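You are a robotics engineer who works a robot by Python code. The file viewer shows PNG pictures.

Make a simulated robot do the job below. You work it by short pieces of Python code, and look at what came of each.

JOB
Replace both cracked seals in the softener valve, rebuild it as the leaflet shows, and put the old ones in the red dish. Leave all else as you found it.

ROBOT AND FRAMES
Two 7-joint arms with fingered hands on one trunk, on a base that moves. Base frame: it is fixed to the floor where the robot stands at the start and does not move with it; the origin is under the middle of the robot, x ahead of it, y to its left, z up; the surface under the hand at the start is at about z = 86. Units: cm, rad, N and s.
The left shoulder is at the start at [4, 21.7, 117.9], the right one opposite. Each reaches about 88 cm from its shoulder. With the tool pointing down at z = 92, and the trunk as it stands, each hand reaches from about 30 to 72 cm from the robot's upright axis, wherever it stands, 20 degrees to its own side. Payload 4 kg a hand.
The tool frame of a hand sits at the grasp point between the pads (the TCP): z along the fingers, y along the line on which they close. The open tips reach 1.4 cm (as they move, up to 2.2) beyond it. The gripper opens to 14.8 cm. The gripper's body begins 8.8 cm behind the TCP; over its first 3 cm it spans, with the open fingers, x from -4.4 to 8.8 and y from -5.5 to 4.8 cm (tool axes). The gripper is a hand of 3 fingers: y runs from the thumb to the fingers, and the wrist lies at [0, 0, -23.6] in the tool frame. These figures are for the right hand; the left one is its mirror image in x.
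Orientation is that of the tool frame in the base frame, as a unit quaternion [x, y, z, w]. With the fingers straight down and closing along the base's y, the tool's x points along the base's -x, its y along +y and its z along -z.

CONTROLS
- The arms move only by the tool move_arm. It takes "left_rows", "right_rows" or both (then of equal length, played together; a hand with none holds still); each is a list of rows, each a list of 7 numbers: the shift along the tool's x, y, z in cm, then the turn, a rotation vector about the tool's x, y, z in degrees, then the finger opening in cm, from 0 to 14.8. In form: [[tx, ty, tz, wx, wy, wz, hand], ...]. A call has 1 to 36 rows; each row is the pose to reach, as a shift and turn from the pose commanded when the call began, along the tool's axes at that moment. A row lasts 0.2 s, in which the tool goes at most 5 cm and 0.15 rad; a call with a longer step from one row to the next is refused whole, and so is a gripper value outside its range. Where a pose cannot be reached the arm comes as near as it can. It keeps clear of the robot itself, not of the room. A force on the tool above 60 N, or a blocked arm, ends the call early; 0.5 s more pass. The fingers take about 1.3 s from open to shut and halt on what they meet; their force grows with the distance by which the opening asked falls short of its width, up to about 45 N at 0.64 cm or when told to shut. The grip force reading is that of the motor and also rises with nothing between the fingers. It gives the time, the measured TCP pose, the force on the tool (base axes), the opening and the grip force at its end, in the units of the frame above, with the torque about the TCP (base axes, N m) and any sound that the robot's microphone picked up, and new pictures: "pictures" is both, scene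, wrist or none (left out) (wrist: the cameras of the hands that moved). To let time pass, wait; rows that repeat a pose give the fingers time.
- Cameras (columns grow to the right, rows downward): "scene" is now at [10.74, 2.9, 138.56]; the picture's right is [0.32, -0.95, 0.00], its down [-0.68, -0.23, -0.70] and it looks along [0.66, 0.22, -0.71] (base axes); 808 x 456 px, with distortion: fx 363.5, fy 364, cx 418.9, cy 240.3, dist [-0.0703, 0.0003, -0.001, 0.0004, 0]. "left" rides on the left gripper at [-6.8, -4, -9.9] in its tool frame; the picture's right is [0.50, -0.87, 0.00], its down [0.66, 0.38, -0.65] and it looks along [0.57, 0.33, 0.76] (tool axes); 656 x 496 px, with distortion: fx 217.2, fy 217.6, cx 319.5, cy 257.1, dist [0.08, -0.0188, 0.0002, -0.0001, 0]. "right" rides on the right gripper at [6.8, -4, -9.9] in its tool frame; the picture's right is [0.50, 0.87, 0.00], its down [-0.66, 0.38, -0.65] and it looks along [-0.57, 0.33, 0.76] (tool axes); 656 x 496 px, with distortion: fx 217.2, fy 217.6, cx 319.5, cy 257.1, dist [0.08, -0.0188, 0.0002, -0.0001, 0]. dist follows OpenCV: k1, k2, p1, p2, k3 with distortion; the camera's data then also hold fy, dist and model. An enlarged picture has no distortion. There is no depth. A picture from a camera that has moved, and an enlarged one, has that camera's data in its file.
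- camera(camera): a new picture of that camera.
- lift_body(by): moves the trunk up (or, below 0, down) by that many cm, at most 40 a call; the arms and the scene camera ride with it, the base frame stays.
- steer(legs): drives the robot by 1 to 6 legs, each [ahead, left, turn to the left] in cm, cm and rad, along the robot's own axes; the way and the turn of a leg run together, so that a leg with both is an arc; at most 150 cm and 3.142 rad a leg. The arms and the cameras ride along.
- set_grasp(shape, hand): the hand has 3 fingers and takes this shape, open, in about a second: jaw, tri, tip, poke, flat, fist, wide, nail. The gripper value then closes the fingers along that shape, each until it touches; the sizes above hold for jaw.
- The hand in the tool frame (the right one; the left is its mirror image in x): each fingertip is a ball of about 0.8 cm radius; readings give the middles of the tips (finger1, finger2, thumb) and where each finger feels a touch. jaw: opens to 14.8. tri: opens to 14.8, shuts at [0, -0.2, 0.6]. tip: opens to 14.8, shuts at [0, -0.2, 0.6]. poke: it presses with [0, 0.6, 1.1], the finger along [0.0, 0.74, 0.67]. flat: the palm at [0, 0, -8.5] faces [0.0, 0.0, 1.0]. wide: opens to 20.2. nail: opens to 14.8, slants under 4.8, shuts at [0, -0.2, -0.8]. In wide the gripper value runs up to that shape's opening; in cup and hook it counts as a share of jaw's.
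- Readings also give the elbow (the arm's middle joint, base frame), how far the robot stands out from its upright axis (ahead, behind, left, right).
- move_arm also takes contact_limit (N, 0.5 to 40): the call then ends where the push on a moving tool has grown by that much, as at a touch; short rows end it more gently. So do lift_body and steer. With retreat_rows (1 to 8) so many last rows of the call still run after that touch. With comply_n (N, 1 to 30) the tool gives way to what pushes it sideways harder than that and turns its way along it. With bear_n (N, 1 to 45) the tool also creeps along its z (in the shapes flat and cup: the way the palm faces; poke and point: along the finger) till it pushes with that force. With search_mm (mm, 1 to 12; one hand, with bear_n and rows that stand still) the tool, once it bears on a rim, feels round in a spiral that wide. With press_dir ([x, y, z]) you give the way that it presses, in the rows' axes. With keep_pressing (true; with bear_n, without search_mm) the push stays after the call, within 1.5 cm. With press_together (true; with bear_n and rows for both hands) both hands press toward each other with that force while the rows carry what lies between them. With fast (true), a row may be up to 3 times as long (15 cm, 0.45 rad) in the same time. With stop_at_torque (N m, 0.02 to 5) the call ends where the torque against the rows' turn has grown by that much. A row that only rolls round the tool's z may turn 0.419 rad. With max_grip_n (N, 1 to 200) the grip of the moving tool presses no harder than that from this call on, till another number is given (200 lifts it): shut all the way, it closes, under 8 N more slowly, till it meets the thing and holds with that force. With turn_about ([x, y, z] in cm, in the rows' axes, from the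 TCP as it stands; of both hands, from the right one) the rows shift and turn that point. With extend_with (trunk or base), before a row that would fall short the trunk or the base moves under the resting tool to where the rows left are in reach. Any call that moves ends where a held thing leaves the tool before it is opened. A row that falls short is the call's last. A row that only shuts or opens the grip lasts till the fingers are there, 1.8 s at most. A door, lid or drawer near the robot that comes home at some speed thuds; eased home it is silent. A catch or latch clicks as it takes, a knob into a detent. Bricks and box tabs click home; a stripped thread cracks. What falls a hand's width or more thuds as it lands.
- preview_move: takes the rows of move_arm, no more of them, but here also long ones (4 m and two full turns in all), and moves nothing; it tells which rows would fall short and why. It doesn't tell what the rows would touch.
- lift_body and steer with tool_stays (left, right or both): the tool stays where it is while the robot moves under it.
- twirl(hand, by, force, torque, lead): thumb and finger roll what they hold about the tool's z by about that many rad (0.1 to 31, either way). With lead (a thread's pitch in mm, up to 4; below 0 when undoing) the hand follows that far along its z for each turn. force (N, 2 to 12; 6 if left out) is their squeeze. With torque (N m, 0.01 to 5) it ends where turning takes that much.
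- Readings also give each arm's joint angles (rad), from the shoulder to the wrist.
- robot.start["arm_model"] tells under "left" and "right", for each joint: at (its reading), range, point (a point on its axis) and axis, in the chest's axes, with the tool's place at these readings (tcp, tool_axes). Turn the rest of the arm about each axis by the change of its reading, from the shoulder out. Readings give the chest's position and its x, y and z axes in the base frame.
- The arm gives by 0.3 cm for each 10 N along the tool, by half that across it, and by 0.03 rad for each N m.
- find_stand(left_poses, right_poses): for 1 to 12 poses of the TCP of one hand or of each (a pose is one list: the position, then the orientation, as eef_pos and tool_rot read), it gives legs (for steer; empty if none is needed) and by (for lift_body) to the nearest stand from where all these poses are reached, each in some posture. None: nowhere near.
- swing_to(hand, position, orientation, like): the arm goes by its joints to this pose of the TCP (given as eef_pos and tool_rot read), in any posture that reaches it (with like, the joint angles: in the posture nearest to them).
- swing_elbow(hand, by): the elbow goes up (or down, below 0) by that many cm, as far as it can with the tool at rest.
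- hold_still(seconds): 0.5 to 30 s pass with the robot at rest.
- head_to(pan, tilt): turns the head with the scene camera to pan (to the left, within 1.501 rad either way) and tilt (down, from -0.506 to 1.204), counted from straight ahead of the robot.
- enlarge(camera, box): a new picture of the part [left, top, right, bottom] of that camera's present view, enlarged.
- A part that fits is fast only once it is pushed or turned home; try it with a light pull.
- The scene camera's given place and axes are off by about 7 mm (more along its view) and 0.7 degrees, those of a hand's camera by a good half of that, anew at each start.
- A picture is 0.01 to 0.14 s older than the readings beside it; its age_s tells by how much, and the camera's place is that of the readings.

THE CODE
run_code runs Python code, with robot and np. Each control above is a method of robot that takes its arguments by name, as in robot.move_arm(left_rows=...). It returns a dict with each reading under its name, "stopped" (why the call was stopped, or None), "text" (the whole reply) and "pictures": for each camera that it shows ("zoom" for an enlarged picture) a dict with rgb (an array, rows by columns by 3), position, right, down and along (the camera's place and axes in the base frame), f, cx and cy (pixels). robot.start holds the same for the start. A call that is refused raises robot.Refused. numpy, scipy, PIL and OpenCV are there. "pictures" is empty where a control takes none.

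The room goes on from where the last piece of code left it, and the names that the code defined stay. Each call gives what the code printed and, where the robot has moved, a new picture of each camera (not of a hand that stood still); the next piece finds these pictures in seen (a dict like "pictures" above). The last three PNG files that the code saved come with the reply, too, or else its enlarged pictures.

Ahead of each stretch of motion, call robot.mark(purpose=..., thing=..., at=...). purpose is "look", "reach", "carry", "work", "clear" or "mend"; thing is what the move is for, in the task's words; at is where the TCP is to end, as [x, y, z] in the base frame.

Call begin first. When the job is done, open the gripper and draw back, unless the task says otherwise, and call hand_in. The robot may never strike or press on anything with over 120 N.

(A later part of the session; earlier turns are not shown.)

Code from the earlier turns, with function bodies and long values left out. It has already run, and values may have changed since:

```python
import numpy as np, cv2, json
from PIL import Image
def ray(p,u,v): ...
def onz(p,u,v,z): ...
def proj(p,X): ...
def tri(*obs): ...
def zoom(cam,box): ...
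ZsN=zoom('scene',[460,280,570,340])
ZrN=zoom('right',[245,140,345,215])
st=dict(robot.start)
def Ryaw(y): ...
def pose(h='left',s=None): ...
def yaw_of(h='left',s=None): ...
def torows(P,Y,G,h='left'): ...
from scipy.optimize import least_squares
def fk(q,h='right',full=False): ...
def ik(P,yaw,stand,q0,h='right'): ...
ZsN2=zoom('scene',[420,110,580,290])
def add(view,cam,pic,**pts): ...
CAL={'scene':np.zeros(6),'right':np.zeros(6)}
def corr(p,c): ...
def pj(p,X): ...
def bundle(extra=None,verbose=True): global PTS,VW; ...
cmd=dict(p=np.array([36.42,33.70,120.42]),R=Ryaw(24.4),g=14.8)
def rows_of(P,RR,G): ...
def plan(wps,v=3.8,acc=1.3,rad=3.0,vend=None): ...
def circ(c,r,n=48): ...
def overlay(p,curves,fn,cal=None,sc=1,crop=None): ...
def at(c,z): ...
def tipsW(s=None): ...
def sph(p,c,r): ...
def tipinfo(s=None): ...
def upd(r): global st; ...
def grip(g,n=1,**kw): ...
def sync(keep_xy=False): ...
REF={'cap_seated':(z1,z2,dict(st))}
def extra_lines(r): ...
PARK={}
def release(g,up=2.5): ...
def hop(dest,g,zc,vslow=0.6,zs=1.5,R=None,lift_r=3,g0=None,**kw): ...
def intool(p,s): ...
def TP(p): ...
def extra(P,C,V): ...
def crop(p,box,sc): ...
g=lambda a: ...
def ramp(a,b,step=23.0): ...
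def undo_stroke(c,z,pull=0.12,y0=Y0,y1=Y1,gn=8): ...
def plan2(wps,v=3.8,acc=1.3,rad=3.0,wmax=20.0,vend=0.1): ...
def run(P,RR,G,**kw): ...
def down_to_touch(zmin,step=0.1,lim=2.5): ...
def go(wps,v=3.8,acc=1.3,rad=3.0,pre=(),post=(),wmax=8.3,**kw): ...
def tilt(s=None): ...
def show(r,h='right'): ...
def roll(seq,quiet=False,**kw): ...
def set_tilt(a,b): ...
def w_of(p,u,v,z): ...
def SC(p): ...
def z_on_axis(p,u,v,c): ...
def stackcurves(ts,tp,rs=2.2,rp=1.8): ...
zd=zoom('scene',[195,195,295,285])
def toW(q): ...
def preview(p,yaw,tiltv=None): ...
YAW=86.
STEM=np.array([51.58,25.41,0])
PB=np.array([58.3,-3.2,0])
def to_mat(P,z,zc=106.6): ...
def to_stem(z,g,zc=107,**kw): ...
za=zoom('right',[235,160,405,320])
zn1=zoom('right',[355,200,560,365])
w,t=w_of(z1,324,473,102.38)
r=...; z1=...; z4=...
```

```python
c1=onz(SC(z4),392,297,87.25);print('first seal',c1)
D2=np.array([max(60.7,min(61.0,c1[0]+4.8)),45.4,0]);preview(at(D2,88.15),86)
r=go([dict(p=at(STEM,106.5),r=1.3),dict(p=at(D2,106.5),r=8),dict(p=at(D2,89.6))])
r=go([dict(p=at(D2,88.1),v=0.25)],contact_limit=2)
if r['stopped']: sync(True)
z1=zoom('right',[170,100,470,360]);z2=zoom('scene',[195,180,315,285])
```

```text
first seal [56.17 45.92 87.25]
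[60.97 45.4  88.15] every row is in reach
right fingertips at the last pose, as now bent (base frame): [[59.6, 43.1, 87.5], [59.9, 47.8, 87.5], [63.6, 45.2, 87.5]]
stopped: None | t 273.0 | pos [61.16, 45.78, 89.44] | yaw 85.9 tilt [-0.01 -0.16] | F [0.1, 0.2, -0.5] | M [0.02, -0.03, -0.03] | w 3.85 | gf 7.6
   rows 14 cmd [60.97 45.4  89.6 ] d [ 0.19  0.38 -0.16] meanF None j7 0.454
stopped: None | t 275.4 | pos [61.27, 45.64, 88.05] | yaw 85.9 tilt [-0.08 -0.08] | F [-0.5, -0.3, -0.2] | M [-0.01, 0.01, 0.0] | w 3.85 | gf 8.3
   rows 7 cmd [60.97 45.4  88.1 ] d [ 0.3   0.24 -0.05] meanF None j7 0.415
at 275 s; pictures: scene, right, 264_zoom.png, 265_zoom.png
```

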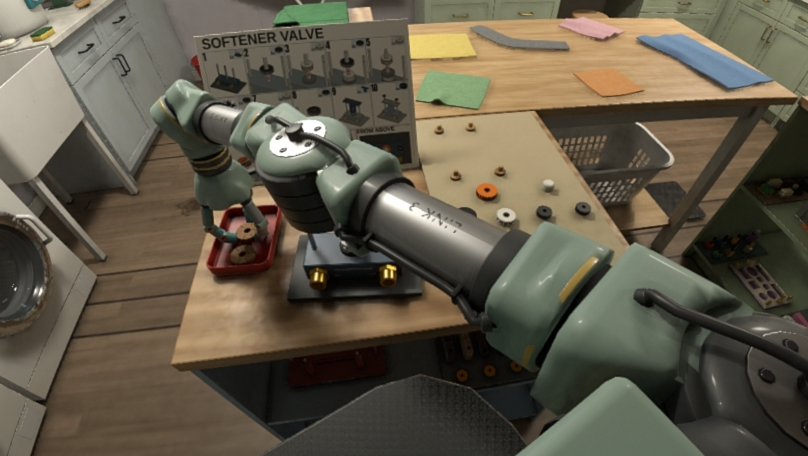

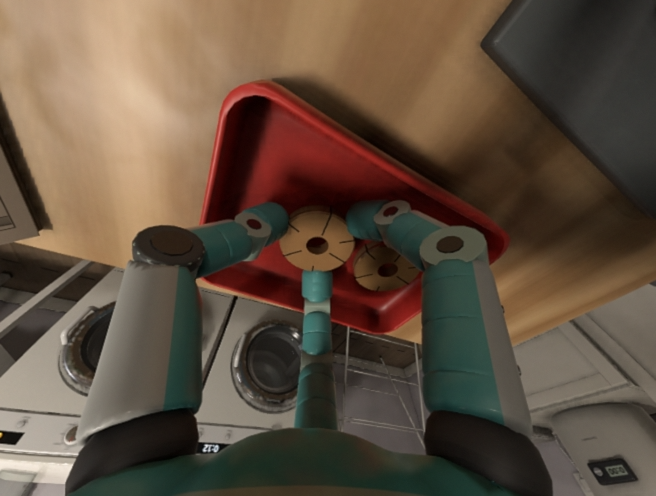

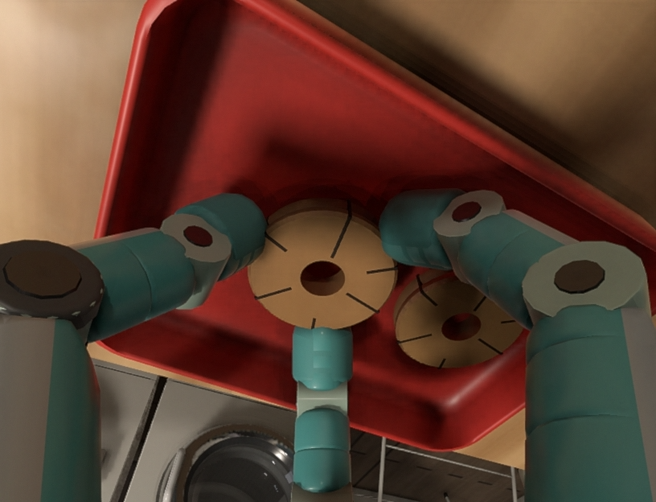

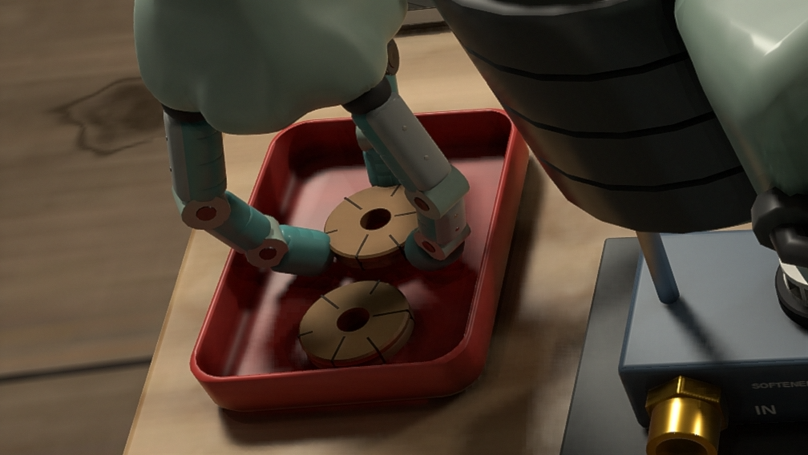

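```python
add('r11','right',REF['new_view'][0],newL=(149,430),newR=(474,189))
bundle(extra,verbose=False);print(PTS['newL'],PTS['newR'],CAL['right'][:3])
qa=corr(ZsN,CAL['scene']+VW['s0']);qb=corr(ZrN,CAL['right']+VW['r0']);qc=corr(REF['new_view'][0],CAL['right']+VW['r11']);qd=SC(ZsN2)
cL=tri((qa,182,154),(qb,484,345),(qc,150,418),(qd,371,381));print('seal L top centre',cL)
cR=tri((qa,627,250),(qb,178,196),(qd,506,361));print('seal R top centre',cR)
NEWL=at(cL[0],0);NEWR=at(cR[0],0)
robot.mark(purpose="clear",thing="lower cracked seal",at=list(at(D2,95)))
r=grip(4.7,n=2,quiet=True)
robot.mark(purpose="reach",thing="new seal",at=list(at(NEWL,88.7)))
r=go([dict(p=at(D2,91),r=0),dict(p=at(D2,107.5),r=8),dict(p=at(NEWL,107.5),g=5.8,r=7),dict(p=at(NEWL,91.2))])
z1=zoom('right',[235,140,405,300]);z2=zoom('scene',[440,215,540,290]);z4=zoom('scene',[195,195,295,285])
```

```text
[47.96  2.92 88.99] [48.17 -7.14 89.  ] [ 0.23  0.06 -0.03]
seal L top centre (array([47.92,  2.8 , 88.63]), [0.04, 0.07, 0.04, 0.09])
seal R top centre (array([48.43, -7.08, 88.51]), [0.05, 0.06, 0.05])
stopped: None | t 282.7 | pos [47.95, 2.97, 91.0] | yaw 85.9 tilt [0. 0.] | F [0.4, -0.4, 0.5] | M [0.01, 0.02, 0.01] | w 5.57 | gf 0.1
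   rows 23 cmd [47.92  2.8  91.2 ] d [ 0.03  0.17 -0.2 ] meanF None j7 0.899
at 283 s; pictures: scene, right, 269_zoom.png, 270_zoom.png, 271_zoom.png
```

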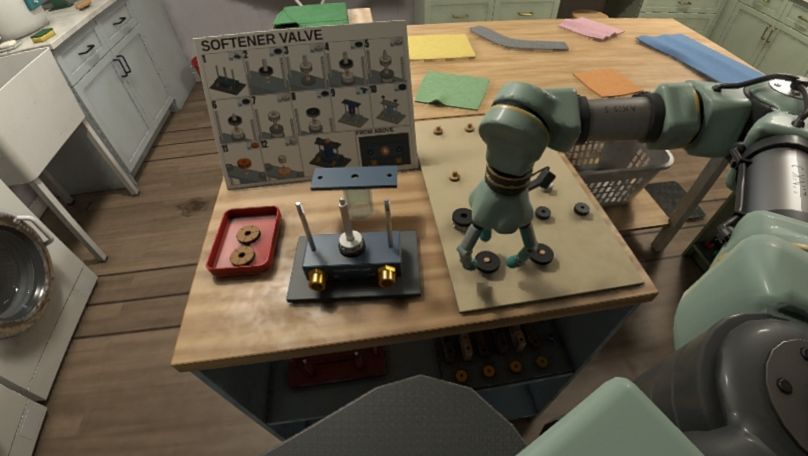

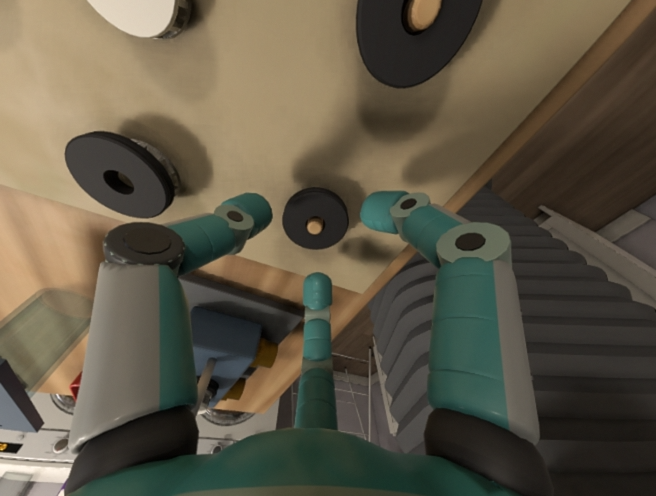

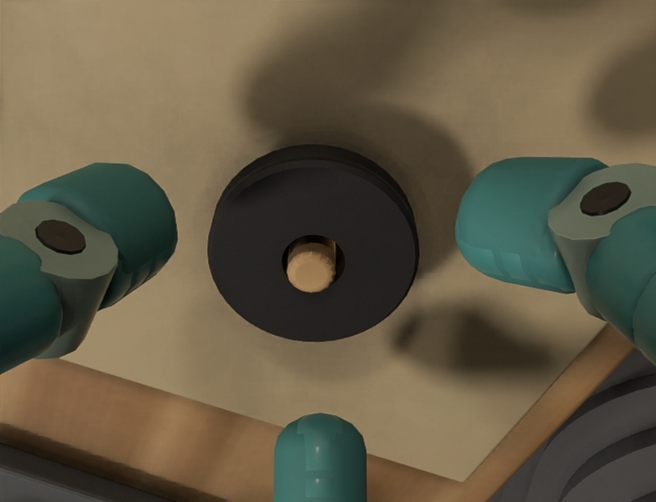

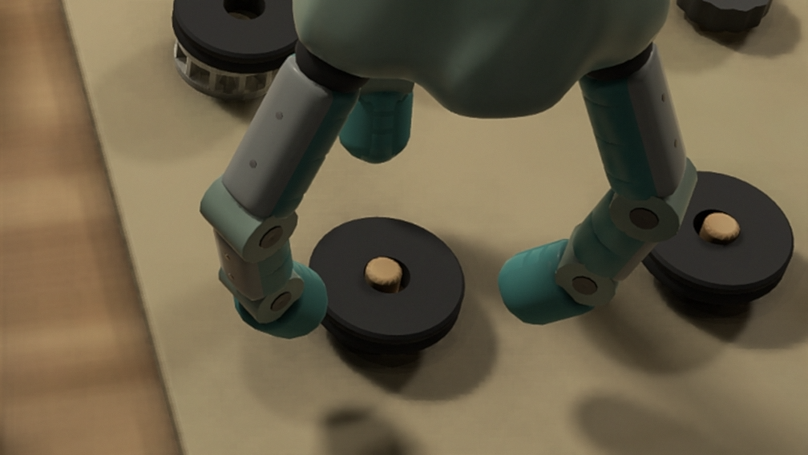

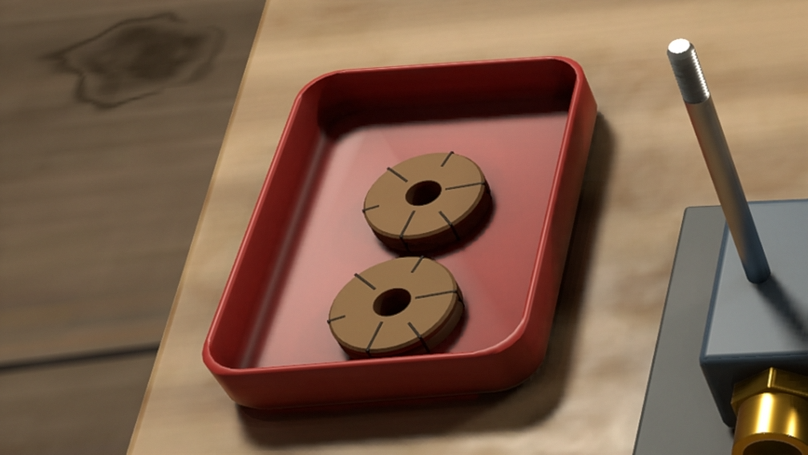

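```python
from scipy.ndimage import map_coordinates, gaussian_filter
def edge_pts(p,uv,nrm,rng=8,sign=0):
    im=np.log(gaussian_filter(np.array(p['rgb'],float),(0.8,0.8,0))+12)
    ts=np.arange(-rng,rng+.01,0.25);out=[];st_=[]
    for a,n in zip(uv,nrm):
        xy=a+np.outer(ts,n);v=np.stack([map_coordinates(im[...,k],[xy[:,1],xy[:,0]],order=1,mode='nearest') for k in range(3)],1)
        d=np.gradient(v,axis=0);m=np.linalg.norm(d,axis=1) if sign==0 else sign*d.sum(1)
        m=gaussian_filter(m,2);i=np.argmax(m);out.append(xy[i]);st_.append(m[i])
    return np.array(out),np.array(st_)
def fit_circles(p,q,specs,c0,free_z=True,rng=(8,4,2.5),sign=0,fn=None,free_r=False):
    """specs: (radius, dz, angles in deg about the axis) ; q: camera; c0: centre guess in q's frame"""
    c=np.array(c0,float);k=1.0
    def pts(c,k=1.0,da=0):
        return np.vstack([c+np.c_[k*r_*np.cos(np.radians(a)+da),k*r_*np.sin(np.radians(a)+da),dz+0*np.array(a)] for r_,dz,a in specs])
    for rg in rng:
        uv=pj(q,pts(c,k));tn=pj(q,pts(c,k,1e-3))-uv;tn/=np.linalg.norm(tn,axis=1)[:,None];n=np.c_[tn[:,1],-tn[:,0]]
        n*=np.sign(((pj(q,pts(c,k*1.01))-uv)*n).sum(1))[:,None]
        e,w=edge_pts(p,uv,n,rg,sign)
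        def un(x): return np.r_[x[:2],x[2] if free_z else c[2]],(x[3] if free_r else 1.0)
        f=lambda x:np.r_[((pj(q,pts(*un(x)))-e)*n).sum(1),1e-3*(x[2]-c[2]),1e-3*(x[3]-1)]
        s=least_squares(f,np.r_[c,k],loss='cauchy',f_scale=0.7);c,k=un(s.x)
    if fn:
        pg=dict(p);pg.update({a:q[a] for a in ('position','right','down','along')});pg['rgb']=g(p['rgb']);overlay(pg,[pts(c,k)],fn,None,2)
    return c,k,float(np.median(np.abs(s.fun)))
AC=np.degrees(np.arctan2(-4,6.8))  # direction of the camera in the tool frame
far=AC+np.arange(95,266,5.);near=AC+np.arange(-70,71,5.);allr=np.arange(0,360,7.5)
def seal_spec(R=2.2): return [(R,0.12,far),(R,0.68,near)]
pk=REF['S3_parked'][0]
print('S3 parked (top 0.12)',fit_circles(pk,TP(pk),seal_spec(),[0.05,0.05,0.12],free_z=False,free_r=True,sign=1,fn='a.png'))
print('S3 parked',fit_circles(pk,TP(pk),seal_spec(),[0.05,0.05,0.12],sign=1))
print('new',fit_circles(z1,TP(z1),seal_spec(),[0,0,2.45],sign=1,fn='b.png',rng=(14,5,2.5)))
for k_ in ('S4_up','S3_up','S2_up','sp3_up','sp2_up'):
    pk=REF[k_][0];z0=0.2 if k_[0]=='S' else 0.35
    print(k_,'hole',fit_circles(pk,TP(pk),[(0.63,0,allr)],[0.05,0.05,z0],free_z=False,free_r=True),'outer',fit_circles(pk,TP(pk),[(2.2 if k_[0]=='S' else 1.8,0.12 if k_[0]=='S' else 0,AC+np.r_[np.arange(95,155,4.),np.arange(205,266,4.)])],[0.05,0.05,z0],free_z=False,free_r=True))
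```

```text
S3 parked (top 0.12) (array([-0.03,  0.09,  0.12]), np.float64(1.0491222928612582), 0.7225900575282165)
S3 parked (array([ 0.28, -0.08, -0.34]), 1.0, 0.5283977257772877)
new (array([ 0.06, -0.15,  2.2 ]), 1.0, 0.43643874347870304)
S4_up hole (array([-0.11,  0.18,  0.2 ]), np.float64(1.0629228184846151), 0.026396464902912392) outer (array([-0.12,  0.17,  0.2 ]), np.float64(1.0294075859964087), 0.21462208739591554)
S3_up hole (array([-0.05,  0.06,  0.2 ]), np.float64(1.0790542488989276), 0.20149148697787128) outer (array([-0.07,  0.07,  0.2 ]), np.float64(1.0329476326905402), 0.04702725741593716)
S2_up hole (array([-0.02,  0.05,  0.2 ]), np.float64(1.0528557182792657), 0.028061485585964087) outer (array([-0.04,  0.05,  0.2 ]), np.float64(1.0166770189354815), 0.17782948794359532)
sp3_up hole (array([-0.16,  0.19,  0.35]), np.float64(1.074898942022116), 0.15354694913762895) outer (array([-0.17,  0.18,  0.35]), np.float64(1.034241413918029), 0.09459169642810265)
sp2_up hole (array([ 0.05, -0.04,  0.35]), np.float64(1.0546882002358389), 0.20590436098728362) outer (array([ 0.03, -0.05,  0.35]), np.float64(1.0151026779823804), 0.2172508915473474)
at 283 s; pictures: a.png, b.png
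```

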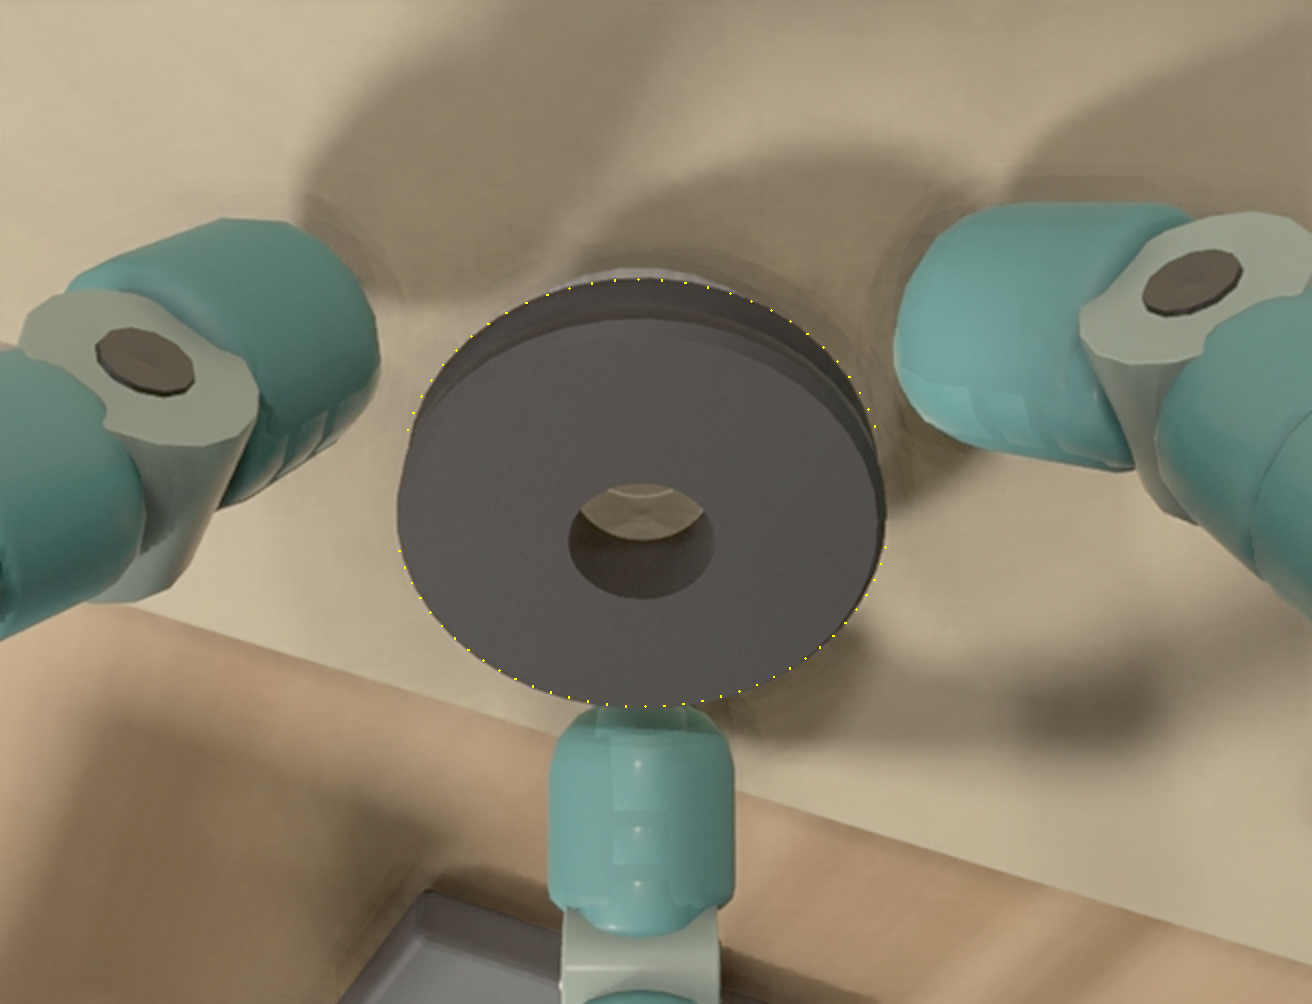

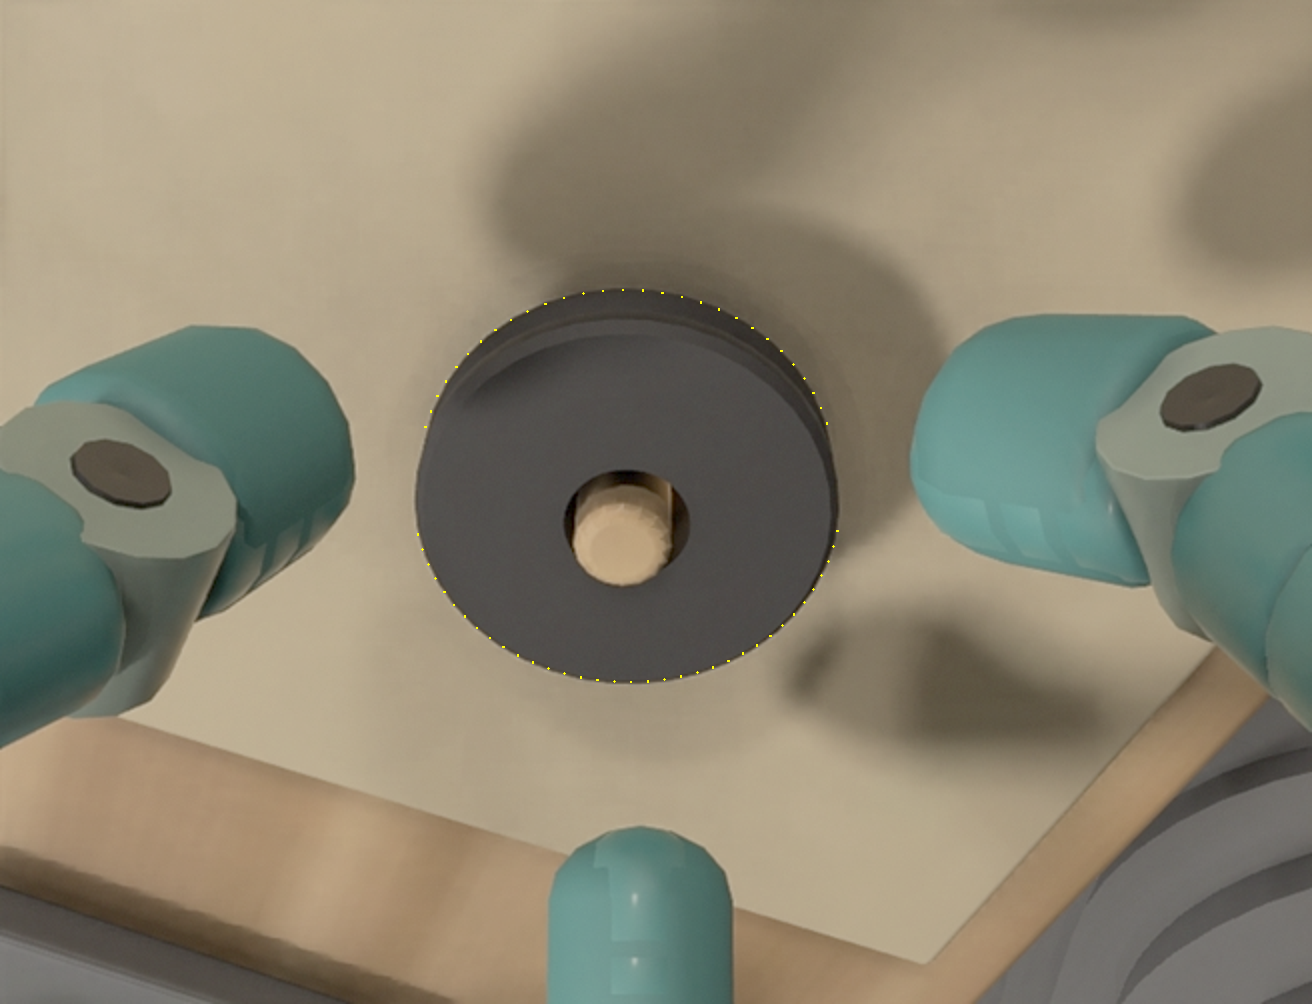

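```python
pk=REF['S3_parked'][0]
ref=fit_circles(pk,TP(pk),seal_spec(2.3),[0.0,0.05,0.1],sign=1);print('S3 parked',ref)
c,k,e=fit_circles(z1,TP(z1),seal_spec(2.3),[-0.2,0,2.7],sign=1);print('new',c,e)
tgt=cmd['p']+Ryaw(YAW).apply(c-[ref[0][0],ref[0][1],0.15]);print(tgt)
```

```text
S3 parked (array([-0.  ,  0.07,  0.08]), 1.0, 0.6173792915583105)
new [-0.23  0.    2.74] 0.5028298799770128
[48.01  3.03 88.61]
at 283 s; pictures: none, as the robot has not moved
```

```python
r=go([dict(p=(48.02,3.05,90.0),r=0.6,v=1.2),dict(p=(48.02,3.05,88.62),v=0.5)],contact_limit=3)
za=zoom('right',[235,160,405,320]);c,k,e=fit_circles(za,TP(za),seal_spec(2.3),[0,0,0.15],sign=1);print('seal in tool',c,e)
if np.hypot(*c[:2])<0.4 and abs(c[2]-0.15)<0.25:
    r=grip(0,n=2,max_grip_n=8);tipinfo()
    robot.mark(purpose="carry",thing="new seal",at=list(at(STEM,94.6)))
    r=go([dict(p=cmd['p']+[0,0,2.0],v=0.8,r=0),dict(p=at(cmd['p'],107),r=7),dict(p=at(STEM,107),r=2.5),dict(p=at(STEM,104.3),v=1.2)]);tipinfo()
    z1=zoom('right',[235,160,405,320]);z2=zoom('scene',[305,165,385,225])
```

```text
stopped: None | t 284.4 | pos [48.03, 3.07, 88.63] | yaw 85.8 tilt [-0.08  0.08] | F [-0.6, -0.5, 0.2] | M [-0.01, -0.02, 0.01] | w 5.57 | gf 0.0
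   rows 4 cmd [48.02  3.05 88.62] d [0.01 0.02 0.01] meanF None j7 0.944
seal in tool [-0.04  0.05  0.17] 0.7236265162617004
stopped: None | t 285.9 | pos [48.01, 3.05, 88.62] | yaw 85.8 tilt [-0.16  0.01] | F [-0.3, 0.4, 0.4] | M [-0.01, 0.01, 0.01] | w 3.92 | gf 8.0
   rows 2 cmd [48.02  3.05 88.62] d [-0.01  0.    0.  ] meanF [0.07, -0.19, 0.2] j7 0.944
   tips [[2.32, 1.19, 0.52], [-2.35, 1.25, 0.54], [0.0, -2.72, 0.66]] centre tool [-0.03 -0.06] dia 3.72 world [48.07  3.08 88.05] {'right_touch': [[1.95, 1.0, 0.67], [-1.75, 1.11, 0.55], [0.18, -2.24, 0.63]]}
stopped: None | t 290.1 | pos [51.65, 25.6, 104.16] | yaw 85.8 tilt [0. 0.] | F [0.2, -0.3, 0.3] | M [-0.01, -0.01, 0.03] | w 3.89 | gf 7.9
   rows 16 cmd [ 51.58  25.41 104.3 ] d [ 0.07  0.19 -0.14] meanF None j7 0.991
   tips [[2.4, 1.33, 0.69], [-2.23, 1.27, 0.6], [0.0, -2.72, 0.66]] centre tool [ 0.1  -0.04] dia 3.75 world [ 51.69  25.49 103.51] {'right_touch': [[1.97, 0.9, 0.63], [-1.8, 1.04, 0.59], [0.09, -2.28, 0.55]]}
at 290 s; pictures: scene, right, 274_zoom.png, 277_zoom.png, 278_zoom.png
```

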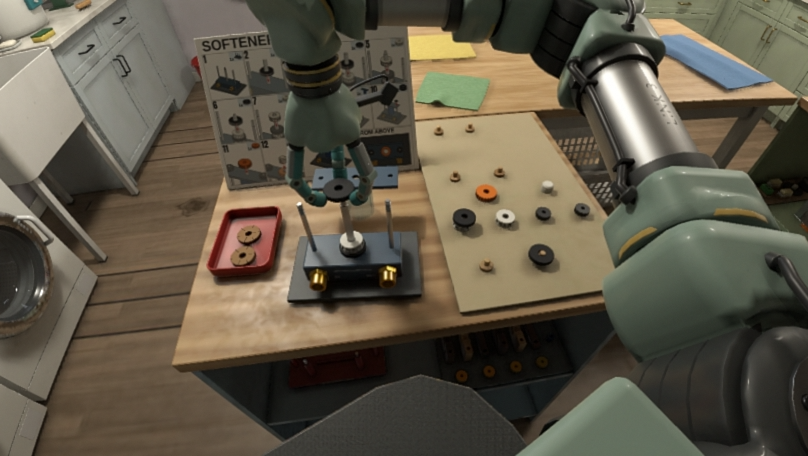

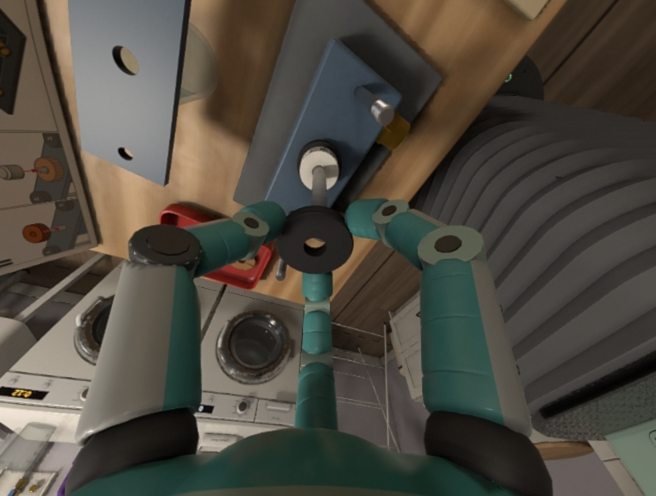

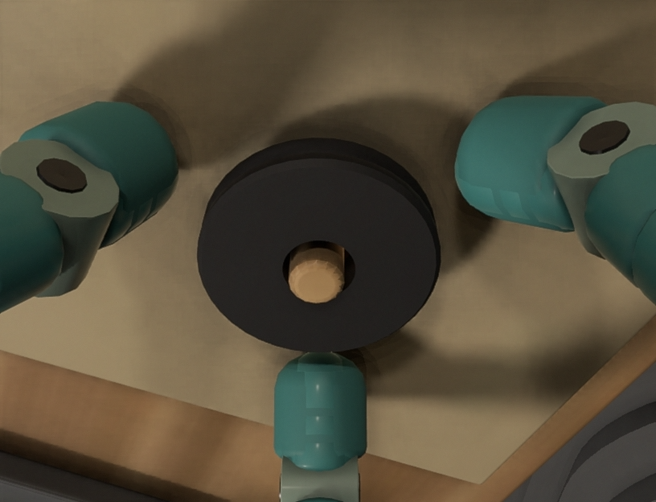

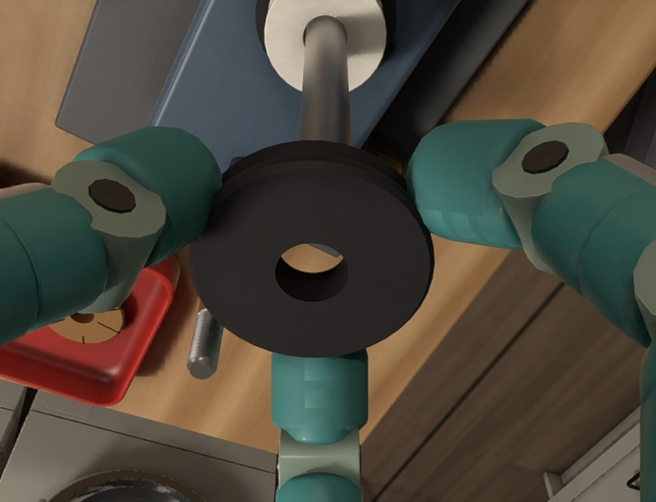

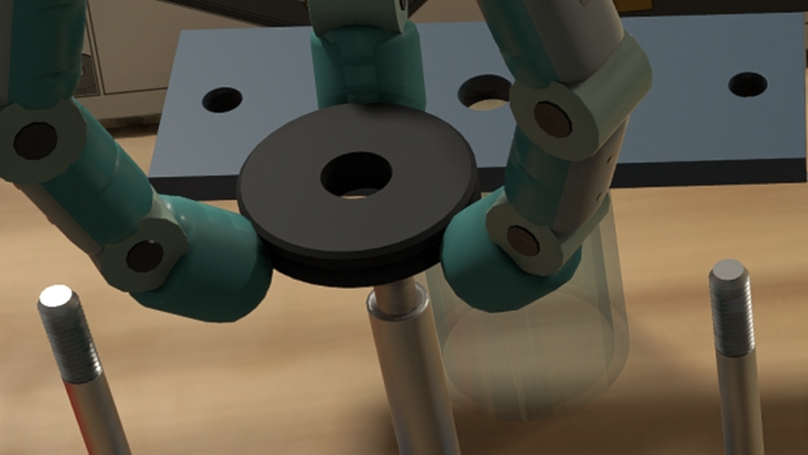

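```python
def look_stud(p=None,fn=None):
    """right stud's top in the tool frame, from the hand camera"""
    pp,RR_=pose('right');t0=RR_.inv().apply(at(PTS['studR'],101.78)-pp);t0[2]=(pp[2]+cmd['p'][2])/2-101.78
    q0=dict(robot.start['pictures']['right']);u,v=proj(TP(q0),t0)
    p=zoom('right',[u-36,v-28,u+36,v+28])
    c,k,e=fit_circles(p,TP(p),[(0.3,0,allr)],t0,free_z=False,free_r=True,rng=(22,10,4),fn=fn)
    return c,k,e
def stem_from_stud(c):
    d=pose('right')[1].inv().apply((PTS['stem']-PTS['studR'])*[1,1,0]);return c+d
def held(p,R,z0,dzr=0.0,fn=None,rh=0.675):
    arcs=AC+np.r_[np.arange(100,155,3.),np.arange(205,261,3.)]
    return fit_circles(p,TP(p),[(R,dzr,arcs),(rh,0,np.arange(0,360,12.))],[0,0,z0],rng=(14,6,2.5),fn=fn)
cs,k,e=look_stud(fn='a.png');print('stud',cs,k,e);ts=stem_from_stud(cs);print('stem in tool',ts)
h=held(z1,2.3,0.15,0.12,fn='b.png');print('held',h)
for k_ in ('S4_up','S3_up','S2_up'): print(k_,held(REF[k_][0],2.3,0.15,0.12))
print('stem column',onz(TP(z1),326.5,135,104.2-97.6),'foot',onz(TP(z1),325.5,34,104.2-93.6))
```

```text
stud [ 6.79 -0.01  2.45] 1.0689383039110805 1.01333058390913
stem in tool [ 0.33 -0.    2.45]
held (array([-0.14, -0.05,  0.06]), 1.0, 0.3310466701599395)
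S4_up (array([-0.22,  0.23,  0.35]), 1.0, 0.22715120120638022)
S3_up (array([-0.09,  0.08,  0.25]), 1.0, 0.25468386884942684)
S2_up (array([-0.18,  0.14,  0.44]), 1.0, 0.24517759886687301)
stem column [-0.5   0.49  6.6 ] foot [ 0.51 -0.13 10.6 ]
at 290 s; pictures: a.png, b.png
```

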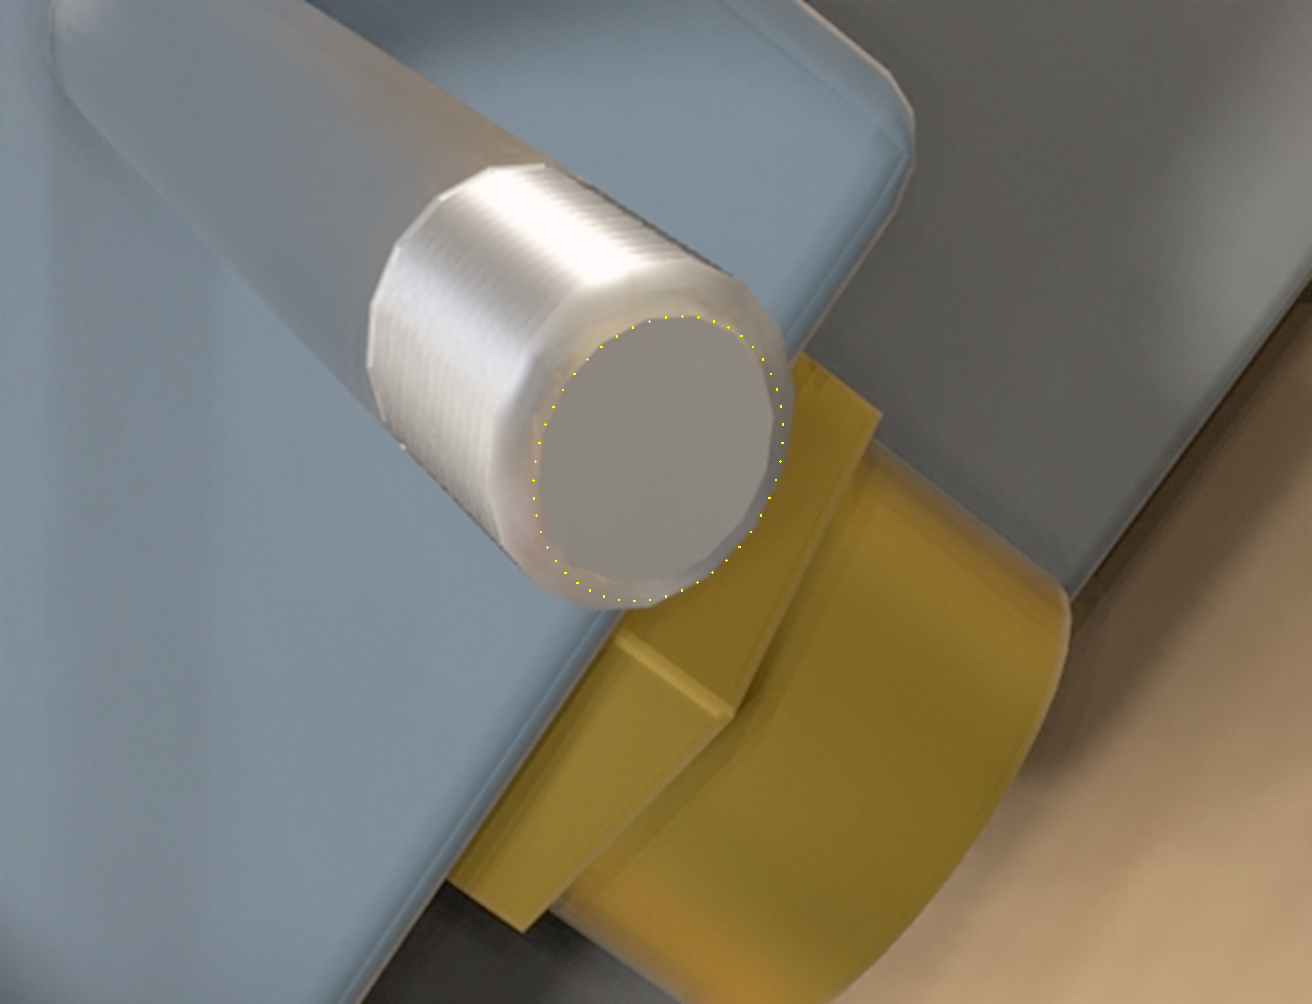

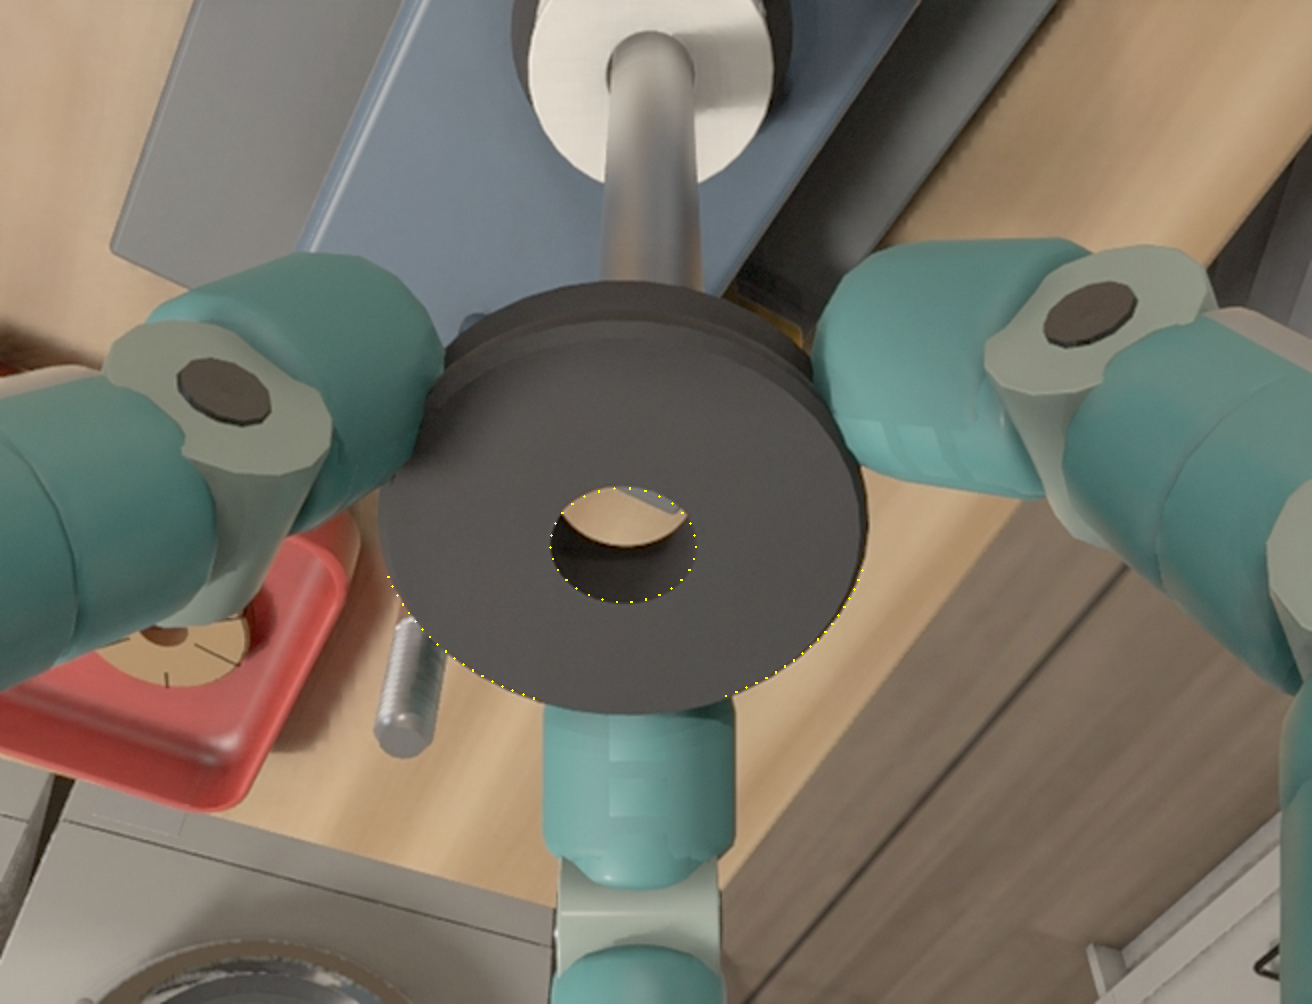

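```python
r=go([dict(p=(51.57,25.14,103.7),r=0.3,v=0.4),dict(p=(51.57,25.14,102.55),v=0.35)],contact_limit=2.5)
if r['stopped']: sync(True)
z1=zoom('right',[270,200,370,280]);Image.fromarray(g(z1['rgb'])).save('a.png');z2=zoom('scene',[305,165,385,225]);Image.fromarray(g(z2['rgb'])).save('b.png')
```

```text
stopped: None | t 291.5 | pos [51.66, 25.17, 102.63] | yaw 85.8 tilt [0. 0.] | F [0.6, 0.4, -0.2] | M [0.01, 0.02, 0.0] | w 3.81 | gf 8.3
   rows 5 cmd [ 51.57  25.14 102.55] d [0.09 0.03 0.08] meanF None j7 1.012
at 291 s; pictures: scene, right, a.png, b.png
```

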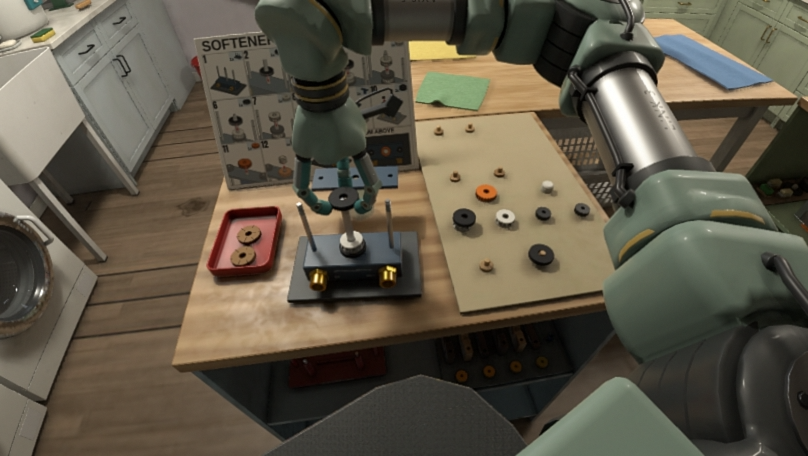

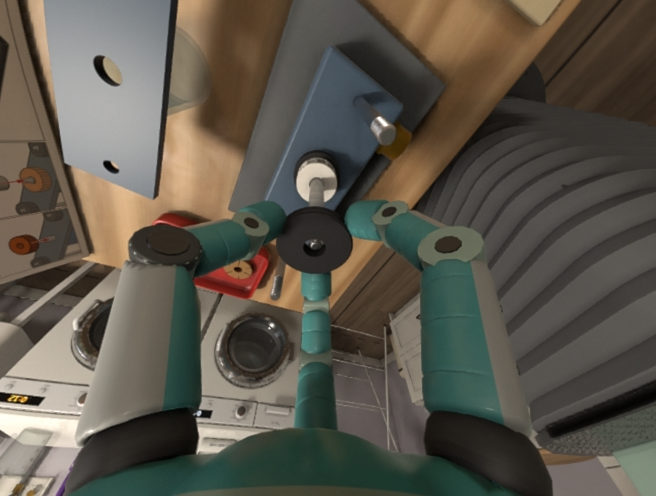

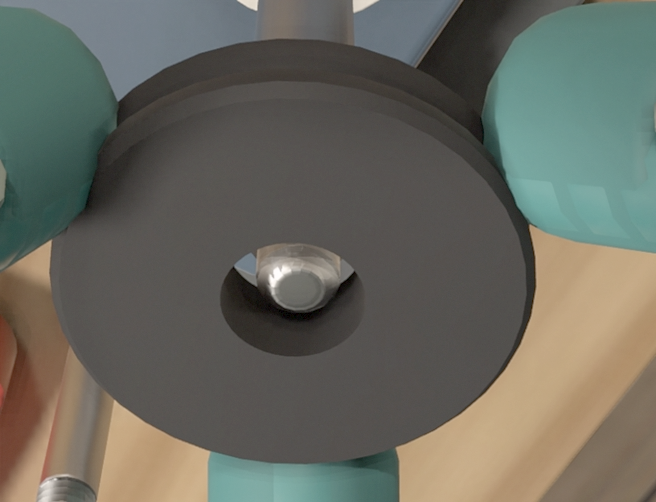

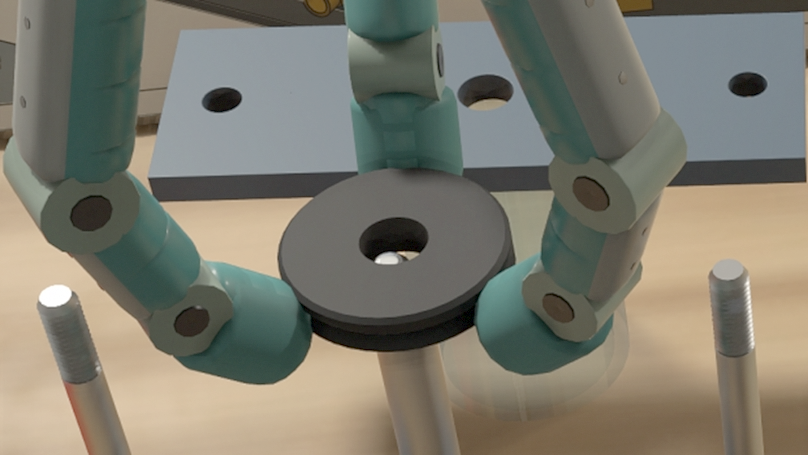

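```python
def HW(p):
    pp,RR_=pose('right');q=TP(p);q['position']=pp+RR_.apply(q['position'])
    for k in ('right','down','along'): q[k]=RR_.apply(q[k])
    return q
def rel3(X,*obs):
    """offset of B from A, given (camera, pixel A, pixel B) near the point X"""
    A=[];b=[]
    for q,a,b_ in obs:
        J=np.array([(pj(q,X+0.01*e)-pj(q,X))/0.01 for e in np.eye(3)]).T;A.append(J);b+=list(np.array(b_,float)-a)
    A=np.vstack(A);d=np.linalg.lstsq(A,np.array(b),rcond=None)[0];return d,A@d-b
d,e=rel3(at(STEM,102.4),(HW(z1),(292,299),(297,289)),(SC(z2),(394,240),(387,259)));print('tip - hole',d,e)
```

```text
tip - hole [-0.12  0.16 -0.39] [-0.61  0.74  1.63  0.92]
at 291 s; pictures: none, as the robot has not moved
```

```python
P=at(cmd['p']+d,0)
r=go([dict(p=at(P,102.4),r=0.1,v=0.2),dict(p=at(P,101.2),v=0.3,r=0),dict(p=at(P,95.0),v=1.2)],contact_limit=3)
if r['stopped']: sync(True)
else: r=down_to_touch(94.2,lim=2)
tipinfo()
z1=zoom('right',[235,160,405,420]);z2=zoom('scene',[305,195,395,262])
```

```text
stopped: stopped in row 5 (right hand): the force | t 292.9 | pos [51.49, 25.3, 102.08] | yaw 85.8 tilt [0. 0.] | F [-0.4, -0.4, 1.7] | M [0.0, -0.05, -0.01] | w 3.88 | gf 7.9
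   rows 11 cmd [51.45 25.3  95.  ] d [ 0.04 -0.    7.08] meanF None j7 1.021
   >> ["stopped in row 5 (right hand): the force on the tool changed by as much as was asked; the commanded pose now lies on the row's line, as far along as the tool got"]
   tips [[2.4, 1.16, 0.61], [-2.24, 1.34, 0.6], [0.0, -2.72, 0.66]] centre tool [ 0.03 -0.06] dia 3.73 world [ 51.54  25.27 101.46] {'right_touch': [[1.97, 0.94, 0.54], [-1.68, 0.92, 0.6], [0.09, -2.27, 0.66]]}
at 293 s; pictures: scene, right, 286_zoom.png, 287_zoom.png
```

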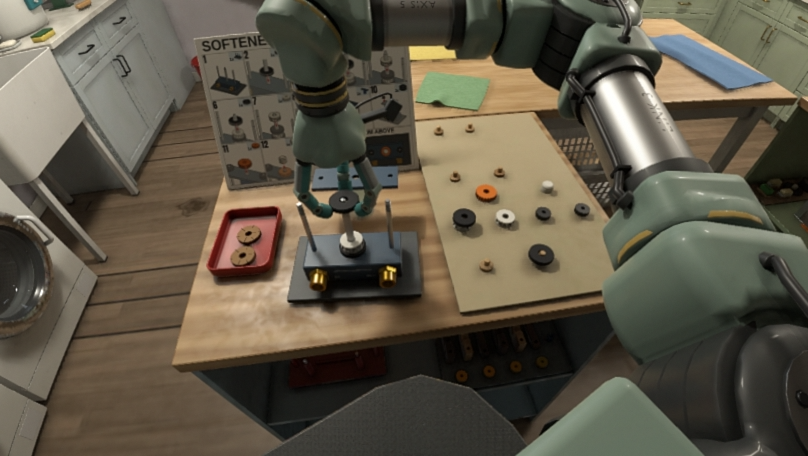

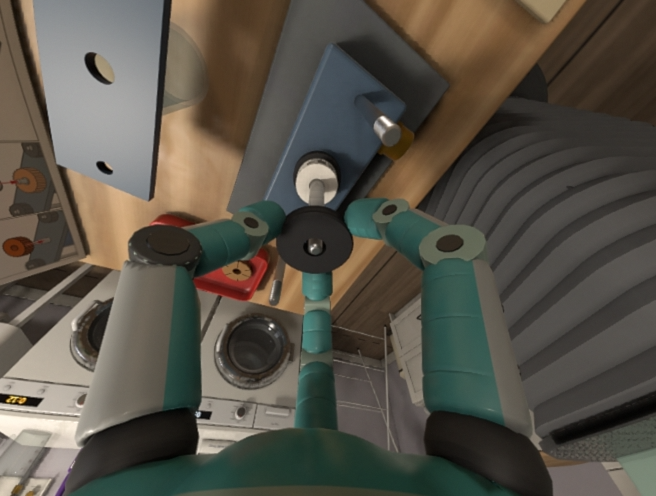

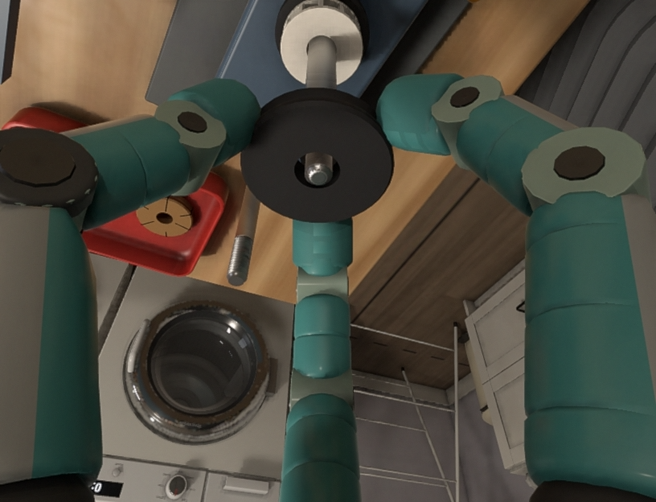

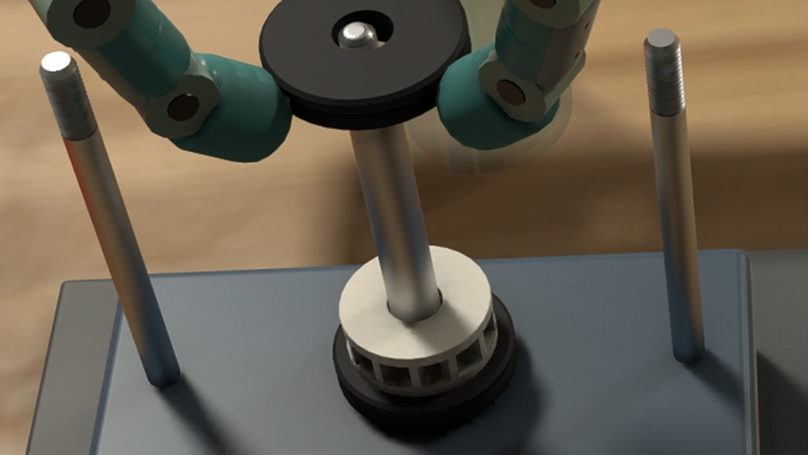

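```python
z1=zoom('right',[285,215,345,265]);Image.fromarray(g(z1['rgb'])).save('a.png');z2=zoom('scene',[318,183,368,221]);Image.fromarray(g(z2['rgb'])).save('b.png')
```

```text
at 293 s; pictures: a.png, b.png
```

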